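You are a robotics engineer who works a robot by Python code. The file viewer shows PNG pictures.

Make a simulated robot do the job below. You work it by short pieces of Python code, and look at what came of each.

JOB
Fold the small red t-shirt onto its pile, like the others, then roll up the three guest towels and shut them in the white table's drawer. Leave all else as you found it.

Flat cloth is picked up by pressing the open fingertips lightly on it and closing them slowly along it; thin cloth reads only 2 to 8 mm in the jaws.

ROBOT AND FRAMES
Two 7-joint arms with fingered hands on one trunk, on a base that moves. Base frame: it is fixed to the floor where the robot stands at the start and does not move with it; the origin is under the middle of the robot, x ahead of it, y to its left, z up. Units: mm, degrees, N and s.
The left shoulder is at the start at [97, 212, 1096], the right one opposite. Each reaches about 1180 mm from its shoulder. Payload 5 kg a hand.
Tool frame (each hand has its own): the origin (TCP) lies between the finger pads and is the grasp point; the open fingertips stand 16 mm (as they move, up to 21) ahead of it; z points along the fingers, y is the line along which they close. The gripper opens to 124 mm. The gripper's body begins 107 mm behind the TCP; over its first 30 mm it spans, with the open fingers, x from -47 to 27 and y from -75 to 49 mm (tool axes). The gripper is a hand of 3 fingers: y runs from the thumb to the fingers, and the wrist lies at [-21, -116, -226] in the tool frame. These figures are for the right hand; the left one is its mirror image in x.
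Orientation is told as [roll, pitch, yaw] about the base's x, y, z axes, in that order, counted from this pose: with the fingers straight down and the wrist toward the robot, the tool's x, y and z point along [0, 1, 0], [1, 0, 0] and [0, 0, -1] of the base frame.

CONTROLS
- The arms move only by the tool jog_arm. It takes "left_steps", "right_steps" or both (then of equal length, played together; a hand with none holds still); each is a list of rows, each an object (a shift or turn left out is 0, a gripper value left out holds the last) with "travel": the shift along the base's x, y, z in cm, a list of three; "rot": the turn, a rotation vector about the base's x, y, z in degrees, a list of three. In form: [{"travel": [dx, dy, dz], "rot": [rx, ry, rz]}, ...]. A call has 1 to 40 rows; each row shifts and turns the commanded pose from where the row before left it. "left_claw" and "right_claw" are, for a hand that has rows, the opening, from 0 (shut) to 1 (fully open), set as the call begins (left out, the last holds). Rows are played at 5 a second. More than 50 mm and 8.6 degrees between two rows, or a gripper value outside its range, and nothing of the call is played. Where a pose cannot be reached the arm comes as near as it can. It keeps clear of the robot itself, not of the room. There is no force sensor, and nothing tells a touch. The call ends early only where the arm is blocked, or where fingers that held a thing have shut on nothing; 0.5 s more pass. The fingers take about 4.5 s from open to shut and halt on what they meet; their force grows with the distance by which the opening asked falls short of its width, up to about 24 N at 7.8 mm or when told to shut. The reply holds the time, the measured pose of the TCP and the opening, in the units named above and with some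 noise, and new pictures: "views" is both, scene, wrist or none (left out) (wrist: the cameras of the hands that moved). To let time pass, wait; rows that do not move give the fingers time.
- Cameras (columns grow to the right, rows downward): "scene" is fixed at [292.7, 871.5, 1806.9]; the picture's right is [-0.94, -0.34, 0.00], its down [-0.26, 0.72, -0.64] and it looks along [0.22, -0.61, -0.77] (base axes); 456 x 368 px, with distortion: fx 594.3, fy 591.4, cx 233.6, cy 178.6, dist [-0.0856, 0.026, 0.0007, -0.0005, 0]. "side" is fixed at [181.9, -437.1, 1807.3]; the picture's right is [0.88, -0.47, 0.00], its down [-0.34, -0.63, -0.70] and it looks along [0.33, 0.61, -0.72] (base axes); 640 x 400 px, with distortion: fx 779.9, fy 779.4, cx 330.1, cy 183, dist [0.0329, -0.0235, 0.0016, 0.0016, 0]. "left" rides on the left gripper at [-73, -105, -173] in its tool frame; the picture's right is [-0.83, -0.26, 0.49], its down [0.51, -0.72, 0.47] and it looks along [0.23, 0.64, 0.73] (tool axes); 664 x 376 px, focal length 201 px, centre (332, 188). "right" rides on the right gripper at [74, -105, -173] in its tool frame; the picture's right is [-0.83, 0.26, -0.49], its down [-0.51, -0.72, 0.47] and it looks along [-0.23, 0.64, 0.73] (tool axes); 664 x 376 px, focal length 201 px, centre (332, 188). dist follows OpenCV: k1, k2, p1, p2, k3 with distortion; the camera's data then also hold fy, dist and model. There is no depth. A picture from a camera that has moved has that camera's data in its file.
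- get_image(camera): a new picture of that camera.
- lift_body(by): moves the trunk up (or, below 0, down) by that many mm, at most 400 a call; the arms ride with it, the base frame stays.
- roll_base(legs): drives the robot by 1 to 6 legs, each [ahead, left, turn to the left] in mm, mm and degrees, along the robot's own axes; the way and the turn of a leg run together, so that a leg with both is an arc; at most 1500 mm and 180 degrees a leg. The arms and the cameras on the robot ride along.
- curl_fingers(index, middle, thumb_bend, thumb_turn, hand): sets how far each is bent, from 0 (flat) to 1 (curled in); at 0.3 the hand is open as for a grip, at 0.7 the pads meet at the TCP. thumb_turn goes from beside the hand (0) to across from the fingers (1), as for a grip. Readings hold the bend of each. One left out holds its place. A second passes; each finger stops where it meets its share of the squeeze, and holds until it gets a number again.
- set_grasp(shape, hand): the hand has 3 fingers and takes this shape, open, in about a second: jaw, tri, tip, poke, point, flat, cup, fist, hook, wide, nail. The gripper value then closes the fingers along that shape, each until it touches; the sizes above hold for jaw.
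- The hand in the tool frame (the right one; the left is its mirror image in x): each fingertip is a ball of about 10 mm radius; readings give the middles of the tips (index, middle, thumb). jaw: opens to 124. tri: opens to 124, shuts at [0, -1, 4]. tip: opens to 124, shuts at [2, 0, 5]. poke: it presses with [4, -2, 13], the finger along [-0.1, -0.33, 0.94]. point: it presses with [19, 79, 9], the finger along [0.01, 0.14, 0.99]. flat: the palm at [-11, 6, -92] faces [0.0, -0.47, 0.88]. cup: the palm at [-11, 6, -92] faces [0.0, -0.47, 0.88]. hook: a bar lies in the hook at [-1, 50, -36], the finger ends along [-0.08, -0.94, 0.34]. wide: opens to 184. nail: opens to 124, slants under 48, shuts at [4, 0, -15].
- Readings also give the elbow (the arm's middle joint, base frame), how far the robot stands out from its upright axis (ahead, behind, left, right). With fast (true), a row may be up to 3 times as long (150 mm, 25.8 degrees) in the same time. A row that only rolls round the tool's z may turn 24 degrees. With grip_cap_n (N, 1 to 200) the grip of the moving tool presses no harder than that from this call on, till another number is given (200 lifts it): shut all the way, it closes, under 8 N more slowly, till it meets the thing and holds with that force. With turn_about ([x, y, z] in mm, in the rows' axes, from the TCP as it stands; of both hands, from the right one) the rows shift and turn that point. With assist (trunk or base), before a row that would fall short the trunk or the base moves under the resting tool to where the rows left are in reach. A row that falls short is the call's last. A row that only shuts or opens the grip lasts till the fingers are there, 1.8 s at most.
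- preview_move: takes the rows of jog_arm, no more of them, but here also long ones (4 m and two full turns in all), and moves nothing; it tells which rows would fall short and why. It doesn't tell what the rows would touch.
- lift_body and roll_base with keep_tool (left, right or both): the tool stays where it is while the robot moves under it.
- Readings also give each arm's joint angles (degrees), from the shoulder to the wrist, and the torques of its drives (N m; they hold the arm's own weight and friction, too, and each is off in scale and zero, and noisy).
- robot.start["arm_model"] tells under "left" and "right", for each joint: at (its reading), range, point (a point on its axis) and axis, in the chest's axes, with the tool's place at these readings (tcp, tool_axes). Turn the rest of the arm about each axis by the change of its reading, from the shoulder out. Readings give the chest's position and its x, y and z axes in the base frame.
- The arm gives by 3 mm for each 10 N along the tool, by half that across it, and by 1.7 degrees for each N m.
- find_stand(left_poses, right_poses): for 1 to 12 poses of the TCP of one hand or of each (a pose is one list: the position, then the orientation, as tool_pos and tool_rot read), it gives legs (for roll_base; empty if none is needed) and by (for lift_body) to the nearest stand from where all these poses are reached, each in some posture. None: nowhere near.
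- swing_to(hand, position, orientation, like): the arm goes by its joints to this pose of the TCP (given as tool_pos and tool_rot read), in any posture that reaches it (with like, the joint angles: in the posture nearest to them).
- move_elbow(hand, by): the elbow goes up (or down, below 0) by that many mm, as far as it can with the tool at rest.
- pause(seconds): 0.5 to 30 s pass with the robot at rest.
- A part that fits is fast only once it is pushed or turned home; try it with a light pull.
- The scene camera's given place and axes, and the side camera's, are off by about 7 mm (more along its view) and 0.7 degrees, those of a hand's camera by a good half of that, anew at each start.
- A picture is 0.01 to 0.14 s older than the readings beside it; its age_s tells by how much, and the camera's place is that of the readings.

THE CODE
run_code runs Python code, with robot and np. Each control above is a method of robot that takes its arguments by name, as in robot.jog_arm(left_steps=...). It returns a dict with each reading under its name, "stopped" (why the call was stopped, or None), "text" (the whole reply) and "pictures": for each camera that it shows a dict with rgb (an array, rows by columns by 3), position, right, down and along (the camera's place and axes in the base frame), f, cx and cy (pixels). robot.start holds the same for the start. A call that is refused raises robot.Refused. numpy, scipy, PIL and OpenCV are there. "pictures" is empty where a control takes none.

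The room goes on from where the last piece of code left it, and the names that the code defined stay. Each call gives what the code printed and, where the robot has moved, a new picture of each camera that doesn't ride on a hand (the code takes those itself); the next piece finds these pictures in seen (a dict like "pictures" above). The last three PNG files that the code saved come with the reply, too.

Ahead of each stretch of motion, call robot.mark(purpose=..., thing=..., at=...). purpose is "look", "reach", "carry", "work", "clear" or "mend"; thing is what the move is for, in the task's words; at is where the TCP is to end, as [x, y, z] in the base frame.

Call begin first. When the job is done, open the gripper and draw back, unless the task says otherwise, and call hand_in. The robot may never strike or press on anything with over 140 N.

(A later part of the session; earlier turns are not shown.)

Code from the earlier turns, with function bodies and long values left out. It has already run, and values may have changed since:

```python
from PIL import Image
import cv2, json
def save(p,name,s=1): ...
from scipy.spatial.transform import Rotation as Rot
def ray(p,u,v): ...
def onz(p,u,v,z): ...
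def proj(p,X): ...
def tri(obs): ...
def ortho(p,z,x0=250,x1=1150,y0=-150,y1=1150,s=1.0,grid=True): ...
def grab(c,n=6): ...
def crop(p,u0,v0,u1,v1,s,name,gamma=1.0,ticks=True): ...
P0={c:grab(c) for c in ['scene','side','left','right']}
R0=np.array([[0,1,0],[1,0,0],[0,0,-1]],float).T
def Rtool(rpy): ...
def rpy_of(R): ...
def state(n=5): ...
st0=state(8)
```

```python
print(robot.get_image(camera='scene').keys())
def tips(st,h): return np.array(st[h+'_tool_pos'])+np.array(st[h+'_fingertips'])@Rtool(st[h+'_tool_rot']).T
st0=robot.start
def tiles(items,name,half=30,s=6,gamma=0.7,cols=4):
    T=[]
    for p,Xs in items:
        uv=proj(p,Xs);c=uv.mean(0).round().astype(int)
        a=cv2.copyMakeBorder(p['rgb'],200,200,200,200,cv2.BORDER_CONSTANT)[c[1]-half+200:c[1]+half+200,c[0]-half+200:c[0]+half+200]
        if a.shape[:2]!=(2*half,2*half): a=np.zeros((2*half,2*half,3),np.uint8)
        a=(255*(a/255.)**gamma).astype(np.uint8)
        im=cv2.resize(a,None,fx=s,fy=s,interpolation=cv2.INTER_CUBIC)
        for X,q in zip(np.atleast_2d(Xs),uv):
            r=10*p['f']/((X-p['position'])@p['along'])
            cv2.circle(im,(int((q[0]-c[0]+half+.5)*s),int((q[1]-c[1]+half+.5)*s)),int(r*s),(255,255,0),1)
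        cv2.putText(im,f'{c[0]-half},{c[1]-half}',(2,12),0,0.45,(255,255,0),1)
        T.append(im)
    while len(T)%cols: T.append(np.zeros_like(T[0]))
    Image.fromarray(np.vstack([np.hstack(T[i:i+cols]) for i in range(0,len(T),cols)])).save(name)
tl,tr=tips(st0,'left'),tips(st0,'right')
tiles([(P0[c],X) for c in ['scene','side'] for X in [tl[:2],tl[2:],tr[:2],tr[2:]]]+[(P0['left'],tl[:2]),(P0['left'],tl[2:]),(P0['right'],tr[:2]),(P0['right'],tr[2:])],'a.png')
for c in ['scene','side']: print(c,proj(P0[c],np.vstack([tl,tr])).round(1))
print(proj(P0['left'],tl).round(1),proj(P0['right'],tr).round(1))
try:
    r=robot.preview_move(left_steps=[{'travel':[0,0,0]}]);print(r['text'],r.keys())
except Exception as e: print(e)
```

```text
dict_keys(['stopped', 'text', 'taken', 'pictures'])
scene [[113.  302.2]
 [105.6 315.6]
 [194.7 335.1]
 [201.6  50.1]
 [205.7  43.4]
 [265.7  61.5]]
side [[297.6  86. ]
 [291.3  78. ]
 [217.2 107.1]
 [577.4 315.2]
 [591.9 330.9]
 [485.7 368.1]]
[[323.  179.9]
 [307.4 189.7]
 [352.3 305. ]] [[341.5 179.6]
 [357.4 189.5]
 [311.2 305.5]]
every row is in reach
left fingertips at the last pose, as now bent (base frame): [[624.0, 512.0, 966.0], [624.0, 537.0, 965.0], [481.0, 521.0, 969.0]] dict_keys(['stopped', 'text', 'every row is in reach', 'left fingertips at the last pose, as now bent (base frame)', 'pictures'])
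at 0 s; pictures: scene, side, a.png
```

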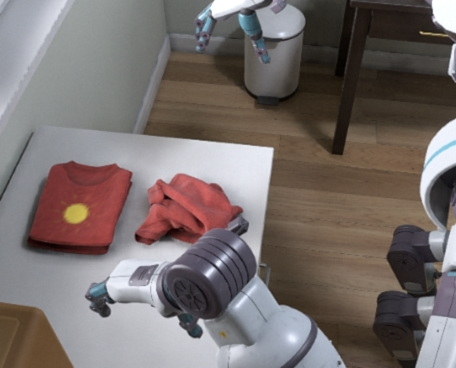

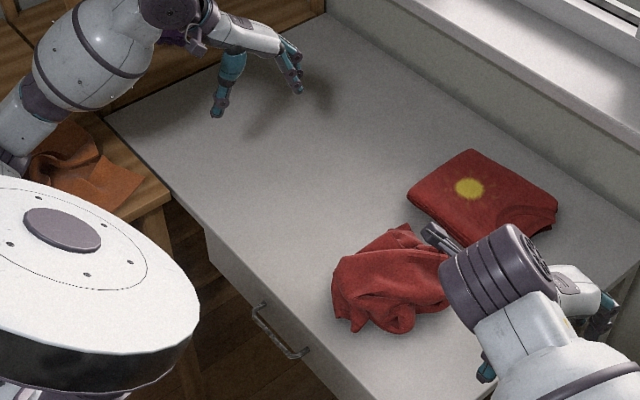

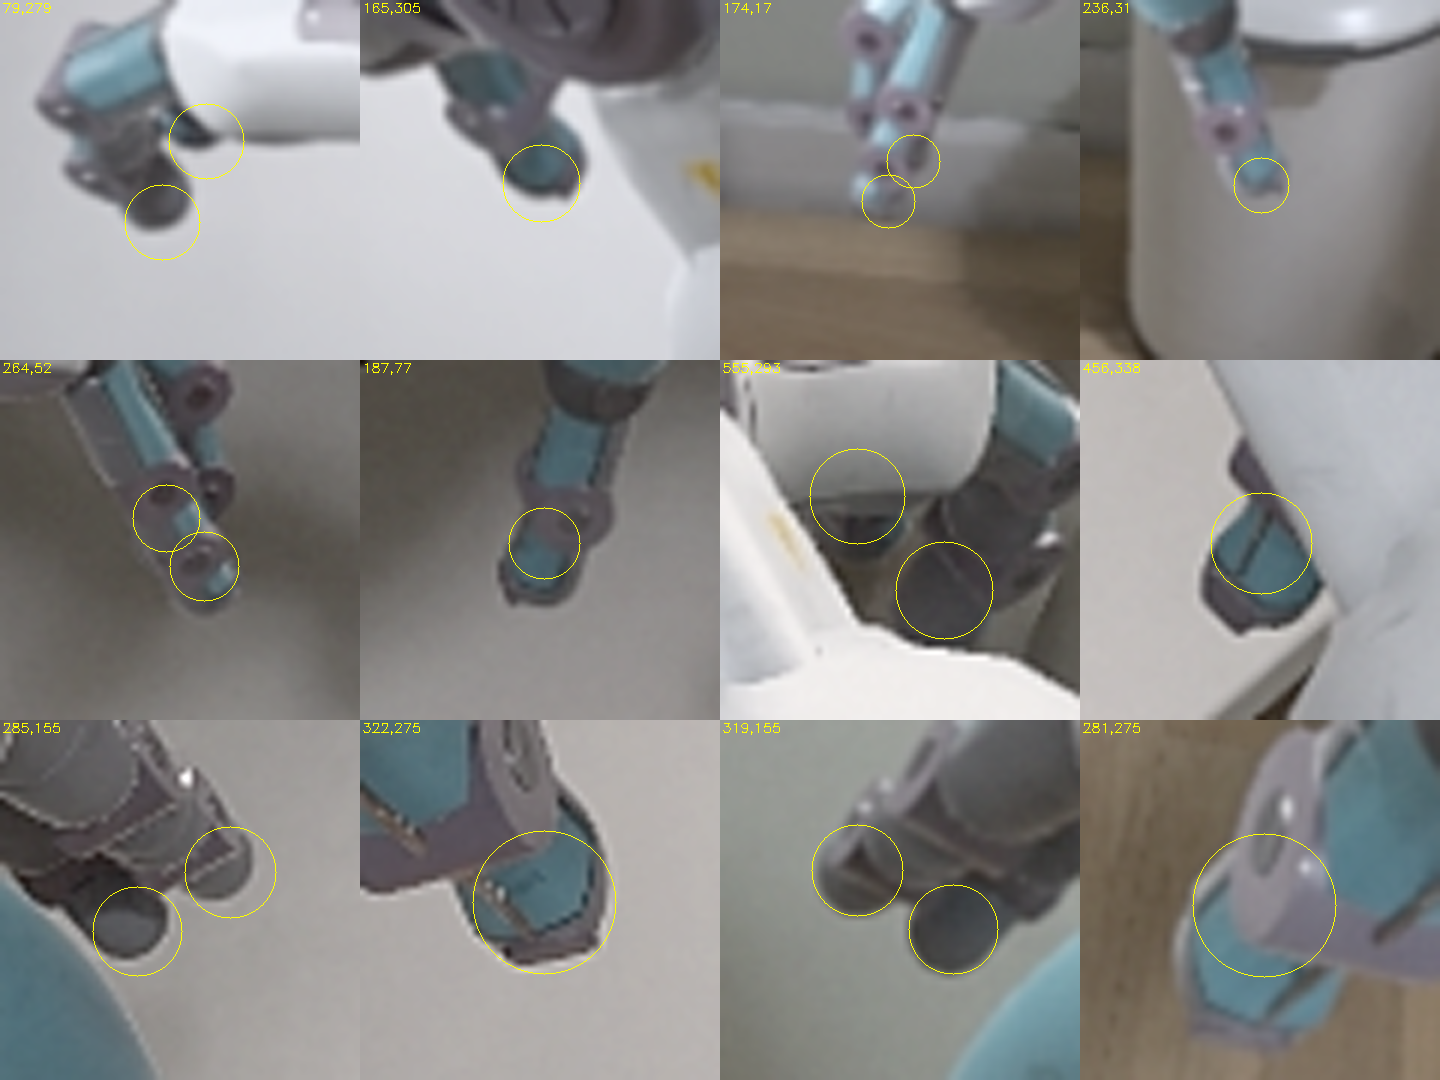

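```python
from scipy.optimize import least_squares
from scipy import ndimage as ndi
CAMS=['scene','side','left','right']
CAL={c:np.zeros(6) for c in CAMS}
def cal(p,c,x=None):
    x=CAL[c] if x is None else x
    M=np.stack([p['right'],p['down'],p['along']],1).astype(float)
    U,_,Vt=np.linalg.svd(M);M=U@Vt
    q=dict(p);q['position']=np.array(p['position'])+M@x[:3]
    M=M@Rot.from_rotvec(x[3:],degrees=True).as_matrix()
    q['right'],q['down'],q['along']=M.T
    return q
def edgepts(p,a,b,n=12,w=4):
    g=ndi.gaussian_filter(p['rgb'].astype(float).mean(2),0.7)
    a=np.array(a,float);b=np.array(b,float);t=(b-a)/np.linalg.norm(b-a);nn=np.array([-t[1],t[0]])
    out=[]
    for s in np.linspace(0,1,n):
        c=a+s*(b-a);ds=np.arange(-w,w+.01,0.1)
        pr=np.mean([ndi.map_coordinates(g,[(c[1]+k*t[1]+ds*nn[1]),(c[0]+k*t[0]+ds*nn[0])],order=3,prefilter=False) for k in (-2,-1,0,1,2)],0)
        gr=np.abs(np.gradient(pr));out.append(c+ds[gr.argmax()]*nn)
    return np.array(out)
def suncen(p):
    a=p['rgb'].astype(float);m=(a[...,1]-a[...,2]>45)&(a[...,1]>0.7*a[...,0])&(a[...,1]>110)
    lab,n=ndi.label(m);k=np.argmax(ndi.sum(m,lab,range(1,n+1)))+1
    v,u=ndi.center_of_mass(lab==k);return u,v
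print({c:np.round(suncen(P0[c]),1) for c in CAMS})
# observations: (cam name, raw picture, u, v)
PTS={'sun':[(c,P0[c],*suncen(P0[c])) for c in CAMS],
 'collarN':[('scene',P0['scene'],115,163.3),('left',P0['left'],480.3,55.3),('right',P0['right'],217,126)],
 'collarF':[('scene',P0['scene'],72,160.5),('left',P0['left'],441.5,50.7),('right',P0['right'],232.5,98.5),('side',P0['side'],555,221.5)],
 'shN':[('scene',P0['scene'],131.8,172.5),('left',P0['left'],492.7,66.3),('right',P0['right'],198,138.5)],
 'corA':[('side',P0['side'],336,317.3),('left',P0['left'],631.5,170.5)],
 'corB':[('side',P0['side'],353,331),('left',P0['left'],652,150),('right',P0['right'],39,273.5),('scene',P0['scene'],241.5,210)],
 'top':[('scene',P0['scene'],159.5,179.5),('left',P0['left'],520,73),('right',P0['right'],149.5,142.5)],
 'sleeve':[('side',P0['side'],406.5,222.5),('right',P0['right'],73.5,115),('scene',P0['scene'],135,234),('left',P0['left'],449,129.5)]}
KNOWN=[('scene',P0['scene'],tl[1],104.4,311.3,1.5),('scene',P0['scene'],tl[2],195,331.3,1.5),('scene',P0['scene'],tr[0],200.1,47.3,1.5),('scene',P0['scene'],tr[2],265.5,58.7,1.5),
('side',P0['side'],tl[0],297.9,88.7,1.8),('side',P0['side'],tl[2],215.7,111.6,1.8),('side',P0['side'],tr[2],484.7,374.6,2.5),('side',P0['side'],tr[1],592.6,334.7,3),
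('left',P0['left'],tl[0],320.2,177.4,1),('left',P0['left'],tl[1],305.2,187.2,1),('left',P0['left'],tl[2],351.1,303.5,1.5),
('right',P0['right'],tr[0],341.7,179.1,1),('right',P0['right'],tr[1],357.2,189.8,1),('right',P0['right'],tr[2],310,316,2)]
EDG=[('scene',P0['scene'],'right',edgepts(P0['scene'],(150,134.5),(268,147))),
('scene',P0['scene'],'front',edgepts(P0['scene'],(272.5,152),(261,255))),
('left',P0['left'],'front',edgepts(P0['left'],(440,368),(540,298),w=3)),
('left',P0['left'],'front',edgepts(P0['left'],(590,261),(658,213),w=3)),
('left',P0['left'],'right',edgepts(P0['left'],(622,33.5),(660,35.5),n=5)),
('left',P0['left'],'left',edgepts(P0['left'],(231,250),(242,370),w=3)),
('right',P0['right'],'front',edgepts(P0['right'],(5,324),(203,339.5))),
('right',P0['right'],'right',edgepts(P0['right'],(211,333),(256,207))),
('side',P0['side'],'front',edgepts(P0['side'],(110,123),(165,183),w=2)),
('side',P0['side'],'front',edgepts(P0['side'],(215,233),(370,394),w=4)),
('side',P0['side'],'left',edgepts(P0['side'],(110,114.5),(210,68),w=2)),
]
ims={c:cv2.resize(P0[c]['rgb'],None,fx=2,fy=2,interpolation=cv2.INTER_CUBIC) for c in CAMS}
for c,p,k,E in EDG:
    for e in E: cv2.circle(ims[c],(int(e[0]*2+1),int(e[1]*2+1)),2,(0,255,0),-1)
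for c in ['side','left','right']: Image.fromarray(ims[c]).save(c+'.png')
def BA(verbose=True):
    names=list(PTS)
    X0=np.array([tri([(cal(p,c),u,v) for c,p,u,v in PTS[n]])[0] for n in names])
    x0=np.concatenate([np.concatenate([CAL[c] for c in CAMS]),[524,-57,12,782,895],X0.ravel()])
    def res(x,split=False):
        cs={c:x[6*i:6*i+6] for i,c in enumerate(CAMS)};ox,oy,th,h,W=x[24:29];X=x[29:].reshape(-1,3);r={}
        for c in CAMS:
            k=1 if c in('scene','side') else .6
            r['prior'+c]=cs[c]/(k*np.array([5,5,12,.5,.5,.5]))
        for n,Xi in zip(names,X):
            r[n]=np.concatenate([(proj(cal(p,c,cs[c]),Xi)[0]-[u,v])/(0.6 if n=='sun' else 1.2) for c,p,u,v in PTS[n]])
        for i,(c,p,Xk,u,v,s) in enumerate(KNOWN): r[f'k{i}{c}']=(proj(cal(p,c,cs[c]),Xk)[0]-[u,v])/s
        eu=np.array([np.cos(np.radians(th)),np.sin(np.radians(th)),0]);ev=np.array([-eu[1],eu[0],0])
        for i,(c,p,k,E) in enumerate(EDG):
            q=cal(p,c,cs[c]);Q=np.array([onz(q,u,v,h) for u,v in E[::3]])-[ox,oy,h]
            r[f'e{i}{c}{k}']=(Q@eu if k=='front' else Q@ev if k=='right' else Q@ev-W)/2.0
        if TOUCH: r['touch']=np.array([(h-t)/1.5 for t in TOUCH])
        return r if split else np.concatenate(list(r.values()))
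    s=least_squares(res,x0,loss='soft_l1',f_scale=1.5)
    cov=np.linalg.inv(s.jac.T@s.jac)
    for i,c in enumerate(CAMS): CAL[c]=s.x[6*i:6*i+6]
    if verbose:
        for c in CAMS: print(c,CAL[c].round(2))
        print('table',s.x[24:29].round(2),np.sqrt(np.diag(cov))[24:29].round(1))
        print({n:X.round(0).tolist() for n,X in zip(names,s.x[29:].reshape(-1,3))})
        print({k:round(float(np.abs(v).max()),1) for k,v in res(s.x,True).items()})
    return s.x[24:29]
TOUCH=[]
TB=BA()
```

```text
{'scene': array([ 75.7, 213.2]), 'side': array([468.8, 188.2]), 'left': array([410.2,  96.4]), 'right': array([142. ,  73.6])}
scene [ 1.5   1.9  -2.71 -0.2  -0.08 -0.03]
side [-1.38 -4.33  0.67  0.04  0.14  0.13]
left [ 0.97  3.09 -0.97  0.26  0.37  0.02]
right [ 0.17  0.44 12.09  0.12 -0.04 -0.41]
table [526.88 -58.11  11.84 775.65 905.21] [1.5 1.6 0.2 2.9 5.2]
{'sun': [852.0, 293.0, 809.0], 'collarN': [841.0, 137.0, 805.0], 'collarF': [937.0, 162.0, 805.0], 'shN': [796.0, 144.0, 800.0], 'corA': [523.0, 180.0, 783.0], 'corB': [534.0, 147.0, 784.0], 'top': [716.0, 166.0, 835.0], 'sleeve': [720.0, 288.0, 794.0]}
{'priorscene': 0.4, 'priorside': 0.9, 'priorleft': 1.2, 'priorright': 1.7, 'sun': 0.5, 'collarN': 0.2, 'collarF': 0.4, 'shN': 0.5, 'corA': 0.2, 'corB': 0.7, 'top': 1.6, 'sleeve': 0.4, 'k0scene': 1.0, 'k1scene': 0.3, 'k2scene': 1.1, 'k3scene': 0.2, 'k4side': 0.9, 'k5side': 0.7, 'k6side': 1.0, 'k7side': 0.4, 'k8left': 1.1, 'k9left': 1.1, 'k10left': 1.2, 'k11right': 0.3, 'k12right': 1.5, 'k13right': 0.7, 'e0sceneright': 0.5, 'e1scenefront': 0.1, 'e2leftfront': 0.1, 'e3leftfront': 0.1, 'e4leftright': 0.2, 'e5leftleft': 0.4, 'e6rightfront': 0.3, 'e7rightright': 0.2, 'e8sidefront': 0.1, 'e9sidefront': 0.4, 'e10sideleft': 0.1}
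at 0 s; pictures: side.png, left.png, right.png
```

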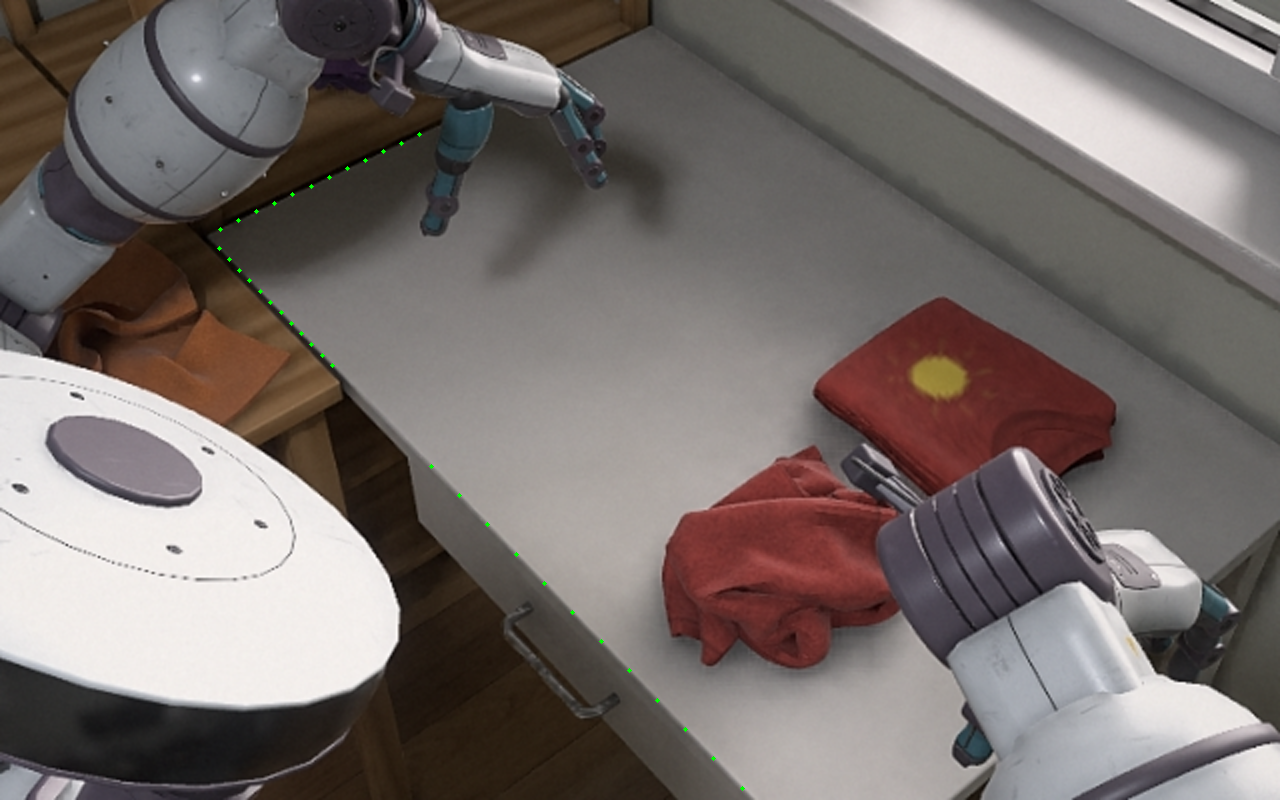

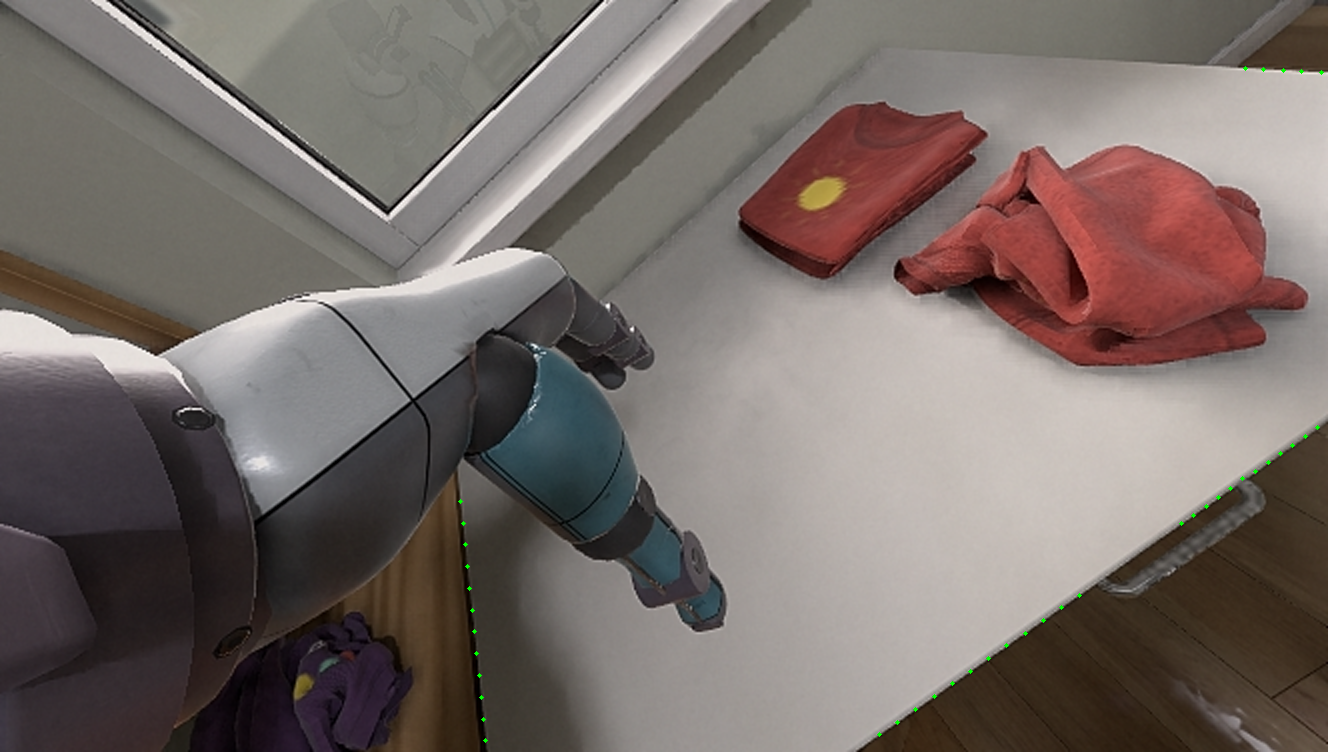

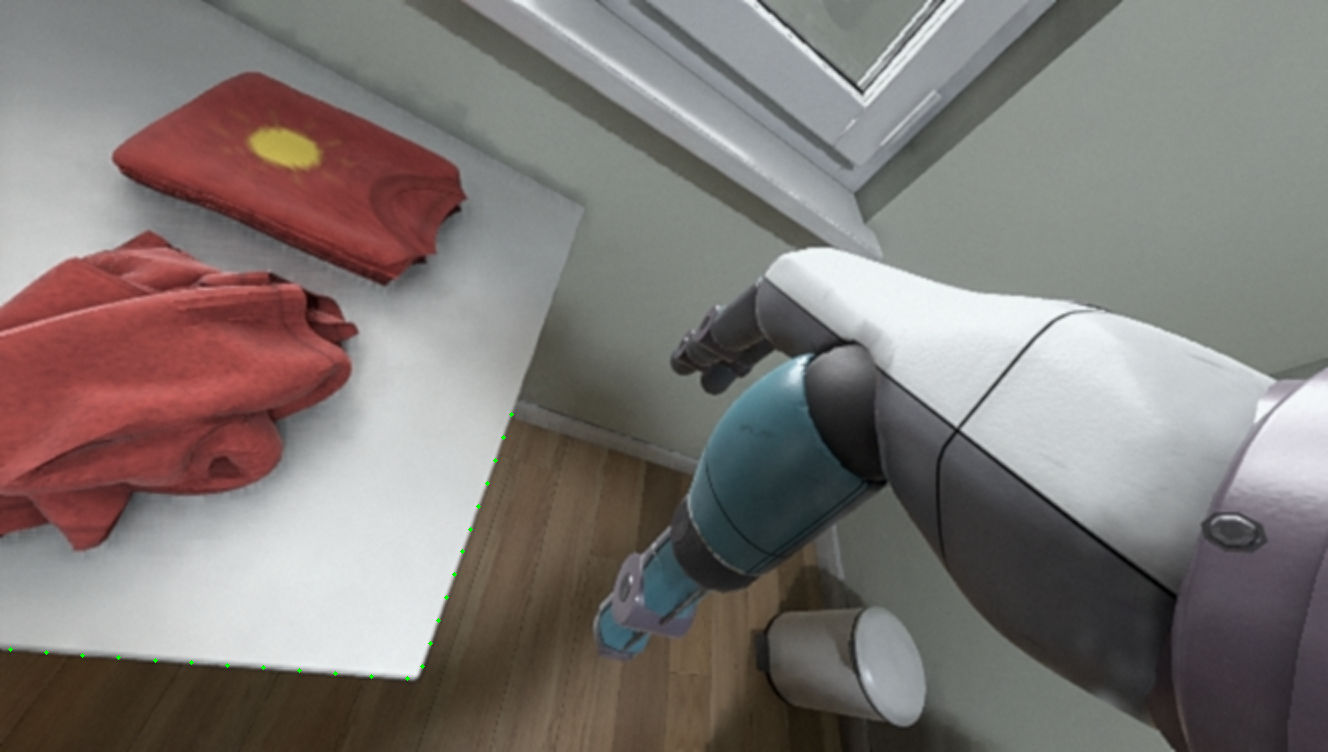

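```python
OX,OY,TH,ZT=526.9,-58.1,11.84,776.0
EU=np.array([np.cos(np.radians(TH)),np.sin(np.radians(TH)),0]);EV=np.array([-EU[1],EU[0],0]);EZ=np.array([0,0,1.])
def T(u,v,h=0): return np.array([OX,OY,ZT])+u*EU+v*EV+h*EZ
def Ti(X):
    d=np.array(X,float)-[OX,OY,ZT];return np.stack([d@EU,d@EV,d@EZ],-1)
def RT(yaw=0,pitch=0,roll=0): return Rtool([roll,pitch,yaw+TH])
C0={c:cal(P0[c],c) for c in CAMS}
def G(c,n=4): return cal(grab(c,n),c)
LAST=dict(robot.start)
CMD={h:(np.array(LAST[h+'_tool_pos'],float),Rtool(LAST[h+'_tool_rot'])) for h in['left','right']}
def resync(h): CMD[h]=(np.array(LAST[h+'_tool_pos'],float),Rtool(LAST[h+'_tool_rot']))
from scipy.interpolate import PchipInterpolator
from scipy.spatial.transform import Slerp
def dense(h,wps,start=None,m=60):
    p0,Rz=CMD[h] if start is None else start
    Ps=[p0];Rs=[Rz]
    for w in wps:
        Ps.append(np.array(w[0],float) if w[0] is not None else Ps[-1]);Rs.append(w[1] if len(w)>1 and w[1] is not None else Rs[-1])
    return np.array(Ps),Rot.from_matrix(Rs)
def plan(left=None,right=None,v=35,w=6.5,n=None,smooth=True,ease=True):
    D={h:dense(h,wp) for h,wp in (('left',left),('right',right)) if wp}
    K=[len(d[0]) for d in D.values()];assert len(set(K))==1
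    seg=np.zeros(K[0]-1)
    for Ps,Rs in D.values():
        seg=np.maximum(seg,np.maximum(np.linalg.norm(np.diff(Ps,axis=0),axis=1)/v,np.degrees((Rs[1:]*Rs[:-1].inv()).magnitude())/w))
    seg=np.maximum(seg,1e-3);t=np.concatenate([[0],np.cumsum(seg)])
    N=n or max(1,int(np.ceil(t[-1]+(1.5 if ease and t[-1]>1.5 else 0))))
    while True:
        wt=np.ones(N)
        if ease and N>=6: wt[[0,-1]]=.4;wt[[1,-2]]=.8
        elif ease and N>=3: wt[[0,-1]]=.6
        ts=np.concatenate([[0],np.cumsum(wt)]);ts=ts/ts[-1]*t[-1];ts[-1]=t[-1]
        out={};end={};ok=True
        for h,(Ps,Rs) in D.items():
            Q=PchipInterpolator(t,Ps)(ts) if smooth and len(t)>2 else np.stack([np.interp(ts,t,Ps[:,i]) for i in range(3)],1)
            RR=Slerp(t,Rs)(np.clip(ts,0,t[-1]))
            dp=np.diff(Q,axis=0);dr=(RR[1:]*RR[:-1].inv()).as_rotvec(degrees=True)
            if np.linalg.norm(dp,axis=1).max()>49.5 or np.linalg.norm(dr,axis=1).max()>8.5: ok=False
            out[h+'_steps']=[{'travel':(a/10).round(4).tolist(),'rot':b.round(4).tolist()} for a,b in zip(dp,dr)]
            end[h]=(Ps[-1],Rs[-1].as_matrix())
        if ok: return out,end
        N+=1
def rep(hs=('left','right')):
    for h in hs:
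        r=LAST;p=np.array(r[h+'_tool_pos']);e=p-CMD[h][0]
        ea=np.degrees(Rot.from_matrix(Rtool(r[h+'_tool_rot'])@CMD[h][1].T).magnitude())
        print(h,'T',Ti(p).round(1),'base',p,'rot',r[h+'_tool_rot'],'err',e.round(1),round(ea,1),'w',r[h+'_width'],'\n   tips',r[h+'_fingertips'],'tip h',Ti(tips(r,h))[:,2].round(1),'\n   q',r[h+'_joint angles'],'tq',r[h+'_joint torques'],'elb',r[h+'_elbow'])
def upd(r,hs=()):
    LAST.update({k:v for k,v in r.items() if k!='pictures'})
    if r.get('stopped'): print('STOPPED:',r['stopped']);print(r['text'])
    return r
def pv(left=None,right=None,**k):
    o,e=plan(left,right,**k)
    r=robot.preview_move(**{a:b[:40] for a,b in o.items()});print(len(list(o.values())[0]),'rows:',r['text']);return r
def go(left=None,right=None,lc=None,rc=None,hold=0,quiet=False,extra={},**k):
    o,e=plan(left,right,**k)
    for a in o: o[a]+= [{'travel':[0,0,0]}]*hold
    N=len(list(o.values())[0])
    for i in range(0,N,40):
        kw={a:b[i:i+40] for a,b in o.items()}
        if lc is not None and i==0: kw['left_claw']=lc
        if rc is not None and i==0: kw['right_claw']=rc
        r=upd(robot.jog_arm(**kw,**extra))
        if r['stopped']:
            for h in e: resync(h)
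            rep(list(e));raise RuntimeError('stopped')
    CMD.update(e)
    if not quiet: print('t',LAST['time'],'rows',N);rep(list(e))
    return r
def mark(purpose,thing,at): robot.mark(purpose=purpose,thing=thing,at=[round(float(a),1) for a in at])
print('ridge2',tri([(C0['scene'],205,229),(C0['left'],546,150),(C0['side'],342,257)]))
print('hole',tri([(C0['scene'],165.5,197),(C0['left'],513,98)]))
print('other band',tri([(C0['scene'],150.5,203.5),(C0['left'],489,101.5)]),tri([(C0['scene'],162,203),(C0['left'],503,103)]),tri([(C0['scene'],157,182),(C0['left'],512,76),(C0['right'],134,136)]))
print('hem2',tri([(C0['scene'],179,174),(C0['left'],563,73),(C0['right'],173,180)]),tri([(C0['scene'],168,183),(C0['left'],532,85),(C0['right'],153,160)]))
A=np.array([700,172,835.])
pv(right=[(A+[0,0,110],Rtool([0,0,62]))])
pv(right=[(A+[0,0,110],Rtool([0,0,62])),(A,None),(T(200,380,520),Rtool([0,-20,62]))],v=45)
```

```text
ridge2 (array([574.5, 249.2, 830.9]), [2.7, 3.7, 4.2])
hole (array([688.5, 195.9, 819.3]), [0.3, 0.3])
other band (array([714.3, 216.4, 811.8]), [0.7, 0.7]) (array([687.6, 214.1, 822.2]), [0.5, 0.5]) (array([712. , 182.2, 842.7]), [1.1, 1.3, 0.5])
hem2 (array([692.5, 115.2, 806.4]), [1.6, 2.7, 2.6]) (array([702.6, 154.3, 811.7]), [1.2, 4.2, 4.5])
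12 rows: every row is in reach
right fingertips at the last pose, as now bent (base frame): [[726.0, 239.0, 941.0], [748.0, 228.0, 940.0], [666.0, 108.0, 943.0]]
50 rows: every row is in reach
right fingertips at the last pose, as now bent (base frame): [[703.0, 310.0, 967.0], [726.0, 299.0, 966.0], [646.0, 182.0, 939.0]]
at 0 s; pictures: scene, side
```

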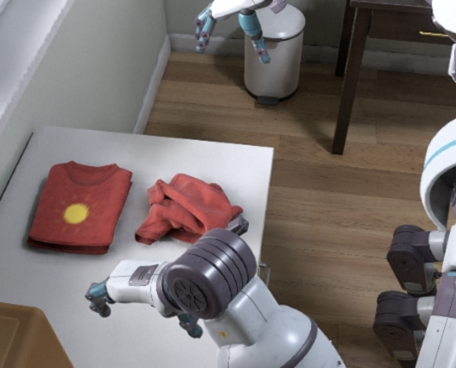

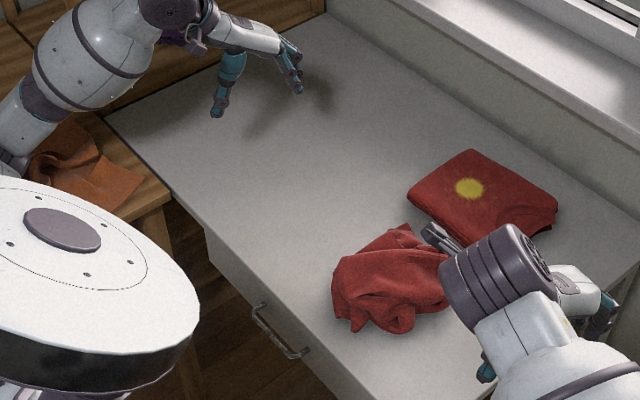

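```python
A=np.array([698,178,835.])
mark('reach','small red t-shirt',A)
go(right=[(A+[0,0,90],Rtool([0,0,62]))],rc=0.42)
V={c:G(c) for c in CAMS}
crop(V['right'],150,60,510,376,3,'a.png',0.9)
crop(V['left'],420,0,664,200,4,'b.png',0.9)
```

```text
t 3.0 rows 12
right T [215.7 195.7 148.6] base [697.9 177.7 924.6] rot [0.1, 0.1, 62.0] err [-0.1 -0.3 -0.4] 0.1 w 51.8 
   tips [[8.1, 34.4, 5.9], [-14.6, 36.1, 5.3], [-0.2, -37.0, 2.7]] tip h [142.7 143.2 146. ] 
   q [119.0, 21.2, -75.5, 102.5, 74.9, -68.0, 19.1] tq [58.86, 2.61, 24.87, 2.68, -0.26, 1.22, -0.18] elb [554.0, -352.0, 1052.1]
at 3 s; pictures: scene, side, a.png, b.png
```

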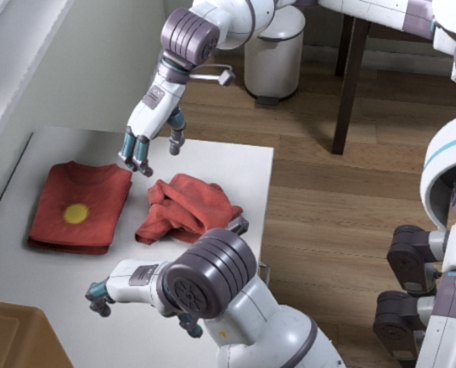

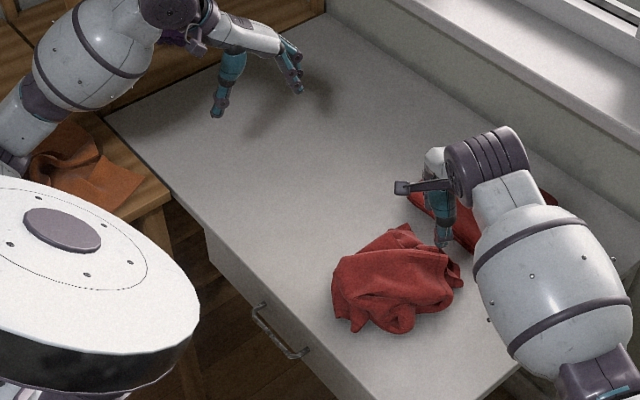

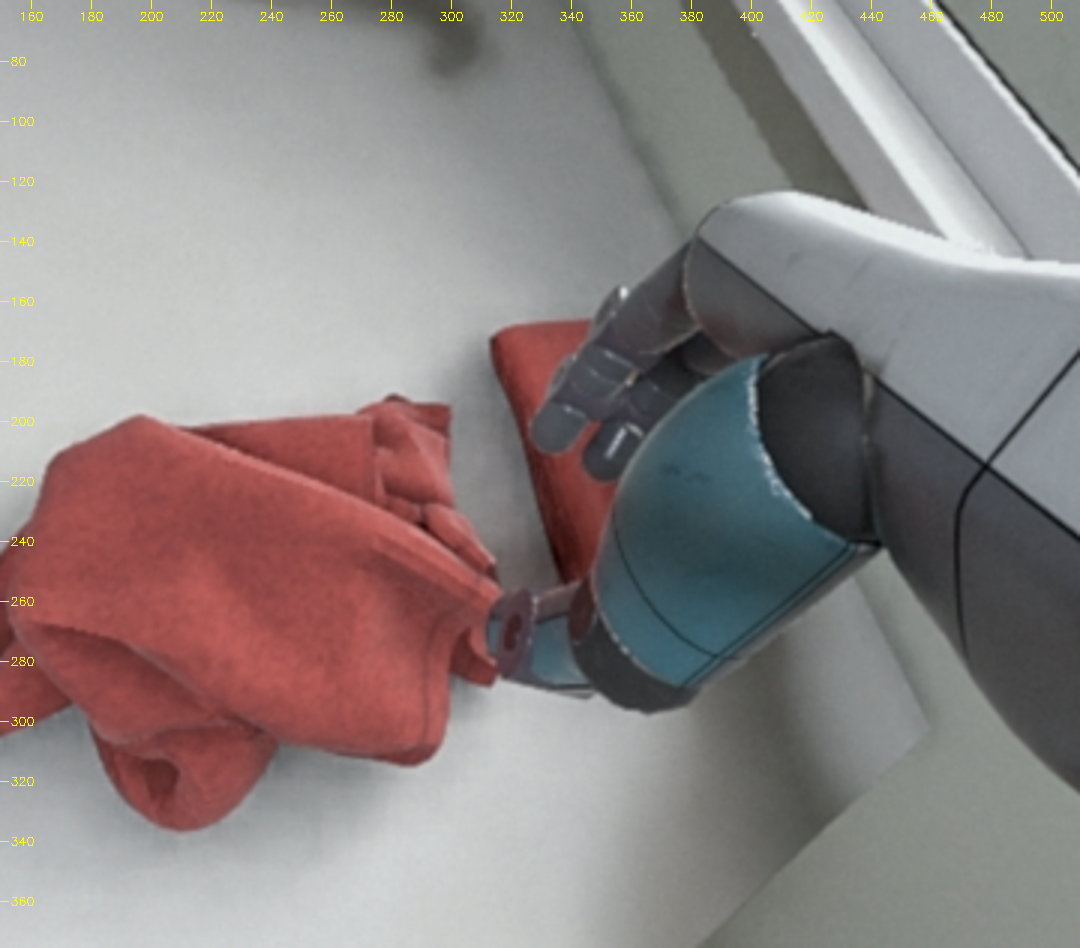

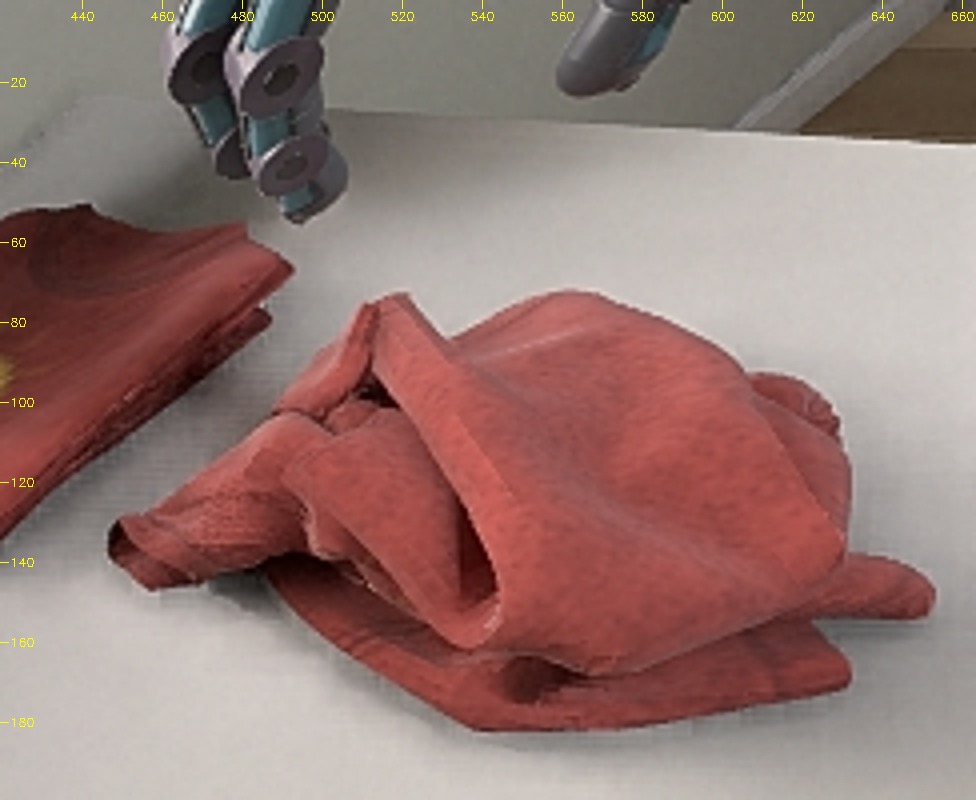

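```python
crop(V['side'],380,205,480,310,10,'a.png',0.7)
crop(V['right'],250,180,340,300,9,'b.png',0.9)
crop(V['left'],470,55,570,150,10,'c.png',0.9)
```

```text
at 3 s; pictures: a.png, b.png, c.png
```

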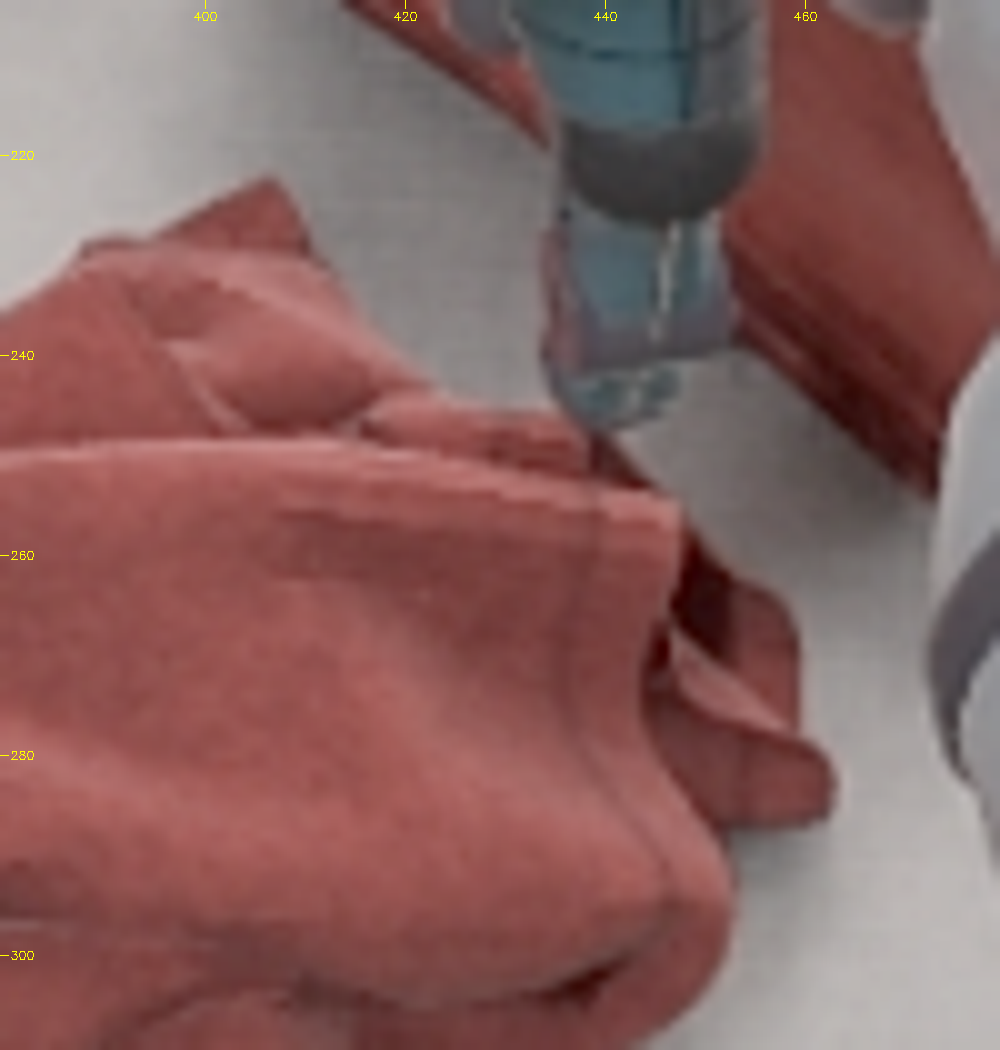

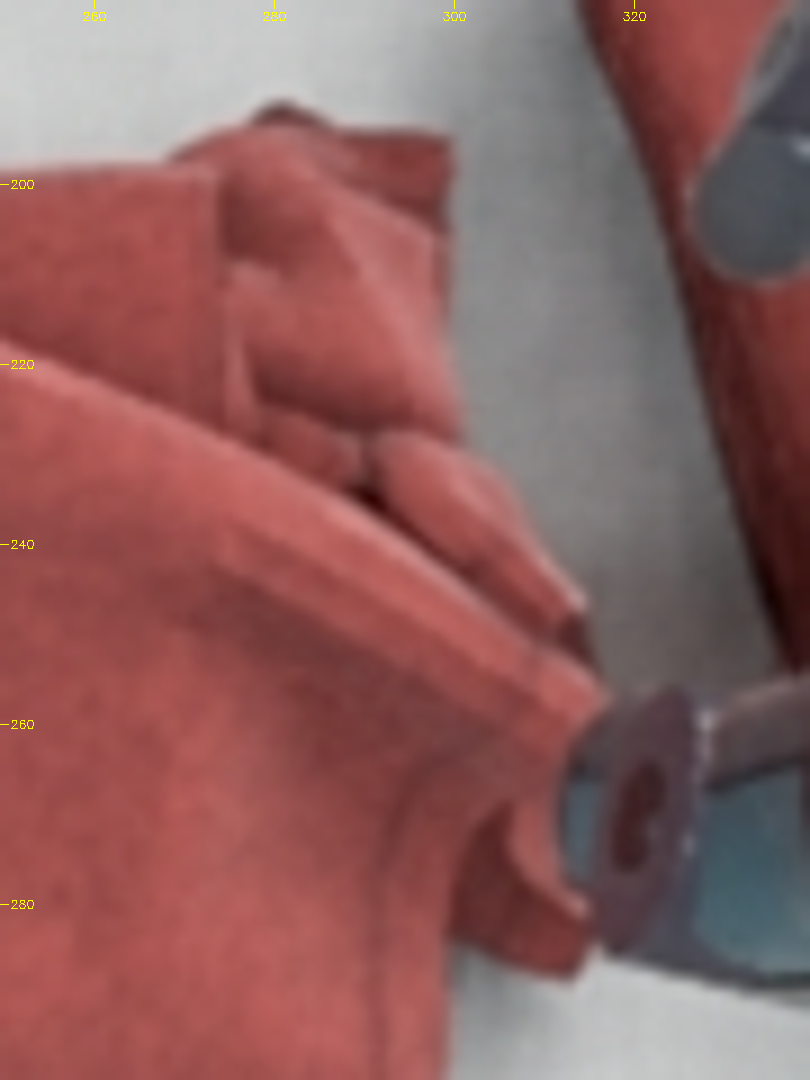

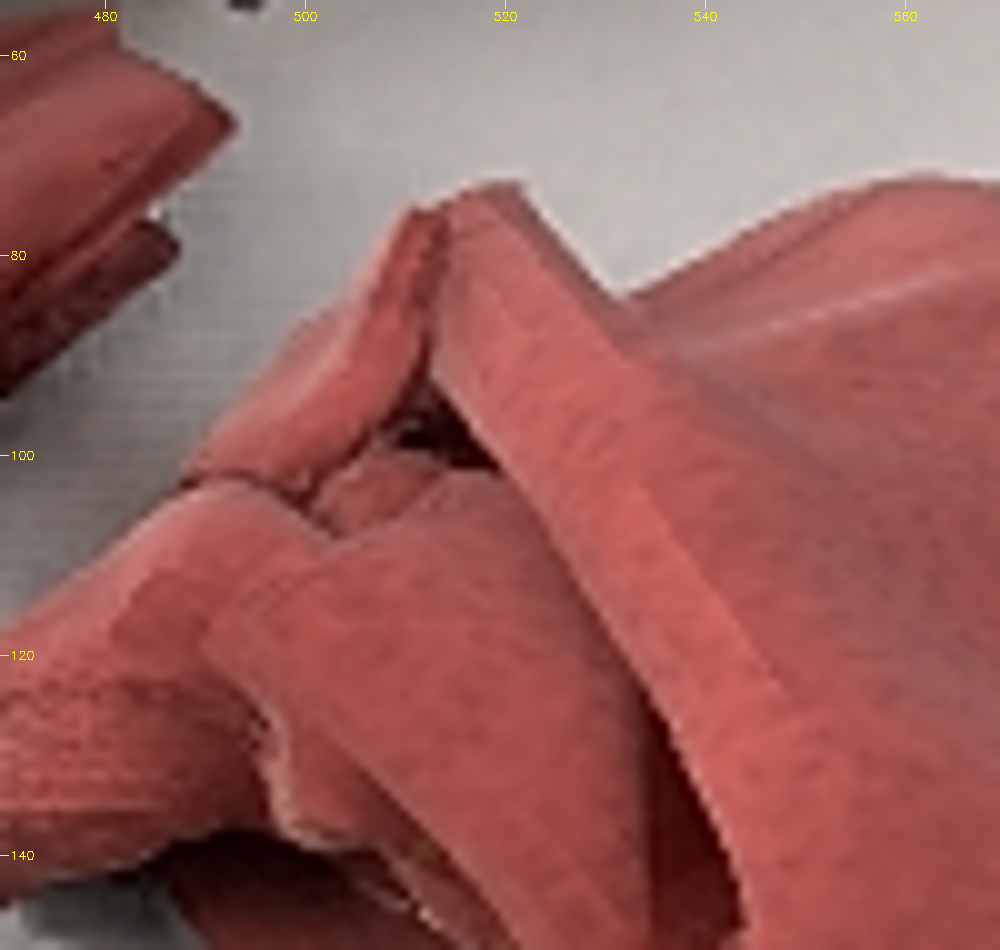

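```python
def along_curve(p,u,v,q,poly,zr=(760,900)):
    poly=np.array(poly,float);best=None
    for z in np.arange(*zr,0.5):
        X=onz(p,u,v,z);w=proj(q,X)[0]
        d=min(np.linalg.norm(w-(a+np.clip((w-a)@(b-a)/((b-a)@(b-a)),0,1)*(b-a))) for a,b in zip(poly[:-1],poly[1:]))
        if best is None or d<best[0]: best=(d,X)
    return best[1].round(1),round(best[0],2)
for uv in [(521,74),(527,88),(533,102),(541,114),(548,124)]:
    print(uv,along_curve(V['left'],*uv,V['right'],[(316,258),(295,240),(272,227),(250,218),(197,199)]),along_curve(V['left'],*uv,V['side'],[(447,255),(425,251),(405,249),(380,250),(345,256)]))
print('corC',tri([(V['side'],462.5,283),(V['right'],314,287),(C0['right'],178,164)]))
print('top',tri([(V['side'],447,255),(V['right'],316,257),(C0['right'],149.5,142.5),(V['left'],520,73)]))
```

```text
(521, 74) (array([700.1, 179.1, 847.5]), np.float64(0.01)) (array([704.8, 174.1, 842. ]), np.float64(0.08))
(527, 88) (array([665.6, 200.4, 853.5]), np.float64(0.0)) (array([669.8, 195.7, 848. ]), np.float64(0.01))
(533, 102) (array([640. , 213.6, 852. ]), np.float64(0.18)) (array([642.3, 210.8, 848.5]), np.float64(0.0))
(541, 114) (array([617.4, 222.4, 851. ]), np.float64(0.0)) (array([618.5, 220.9, 849. ]), np.float64(0.06))
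(548, 124) (array([599.5, 229.3, 850.5]), np.float64(0.18)) (array([601.1, 227. , 847.5]), np.float64(0.05))
corC (array([732.2, 137. , 790.8]), [0.8, 0.6, 0.7])
top (array([716.8, 168.3, 836.5]), [0.7, 3.1, 2.5, 3.6])
at 3 s; pictures: none, as the robot has not moved
```

```python
A=np.array([671,194,840.])
mark('reach','small red t-shirt',A)
go(right=[(A+[4,-2,40],Rtool([0,0,60])),(A,None)],v=25,quiet=True)
go(right=[(A,None)],rc=0,hold=2)
V={c:G(c,2) for c in ['left','right']}
crop(V['right'],150,60,510,376,3,'a.png',0.9)
crop(V['left'],420,0,664,200,4,'b.png',0.9)
```

```text
t 7.9 rows 3
right T [192.7 217.2  63.3] base [670.9 194.  839.3] rot [0.2, 0.1, 60.1] err [-0.1  0.  -0.7] 0.2 w 0.0 
   tips [[11.7, 4.6, 4.9], [-14.9, 5.4, 5.5], [-1.4, -12.0, 3.6]] tip h [58.4 57.7 59.7] 
   q [113.4, 20.7, -79.8, 105.9, 65.3, -64.7, 25.7] tq [57.63, 0.35, 24.87, 5.15, -0.33, 1.14, -0.29] elb [548.1, -348.0, 1005.0]
at 9 s; pictures: scene, side, a.png, b.png
```

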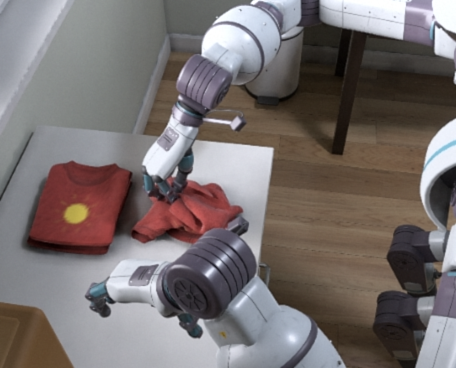

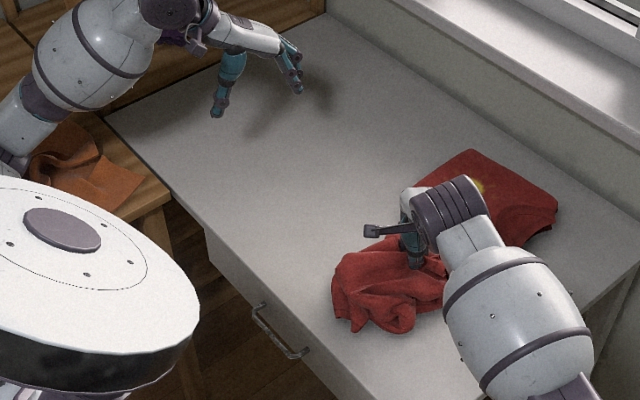

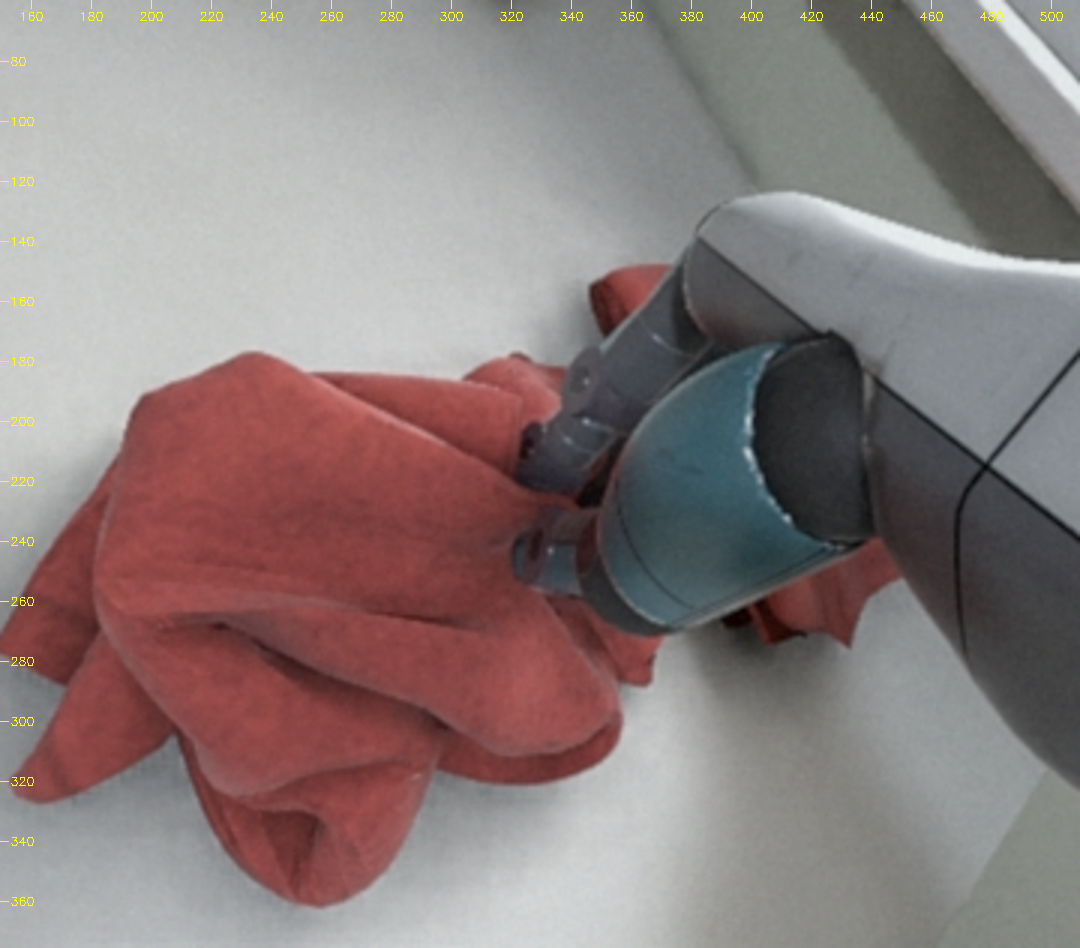

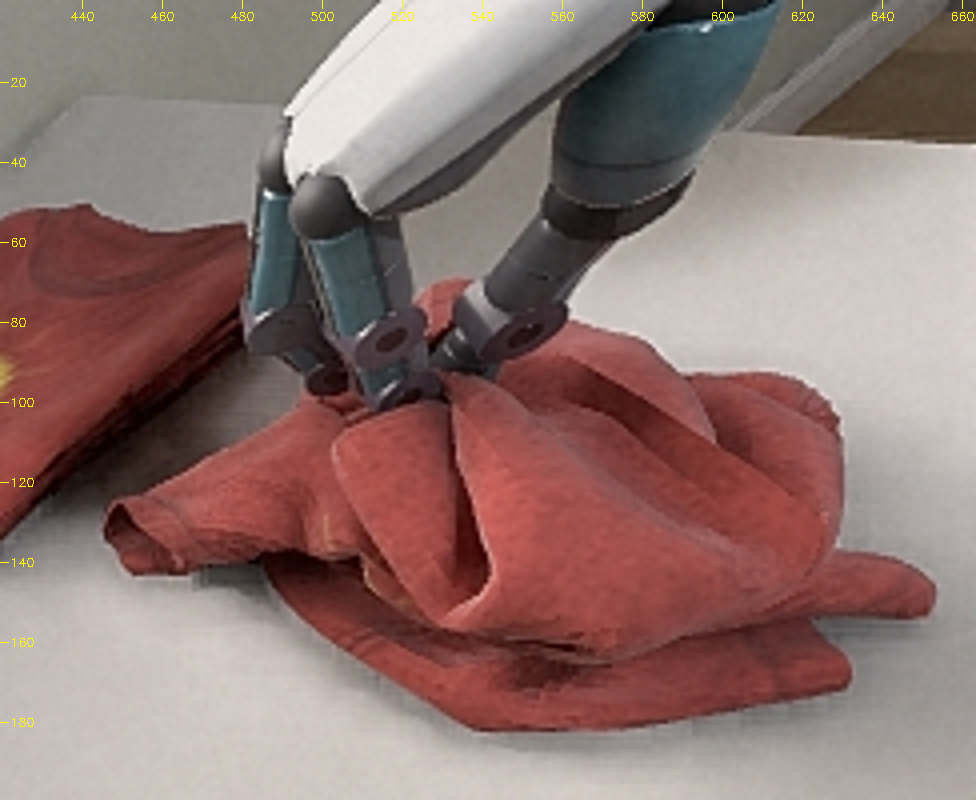

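```python
mark('work','small red t-shirt',T(185,300,470))
go(right=[(T(190,228,170),None)],v=30)
V={c:G(c,2) for c in ['left','right']}
crop(V['right'],150,60,510,376,3,'a.png',0.9)
crop(V['left'],420,0,664,200,4,'b.png',0.9)
```

```text
t 10.6 rows 6
right T [189.5 227.9 169.3] base [665.6 203.8 945.3] rot [0.2, 0.0, 60.1] err [-0.5 -0.2 -0.7] 0.2 w 0.0 
   tips [[11.7, 4.6, 4.9], [-14.9, 5.4, 5.5], [-1.4, -12.0, 3.6]] tip h [164.4 163.7 165.7] 
   q [120.9, 18.8, -75.4, 105.3, 73.0, -70.3, 26.6] tq [57.84, 1.78, 23.87, 2.06, -0.28, 1.05, -0.29] elb [559.9, -333.1, 1066.0]
at 12 s; pictures: scene, side, a.png, b.png
```

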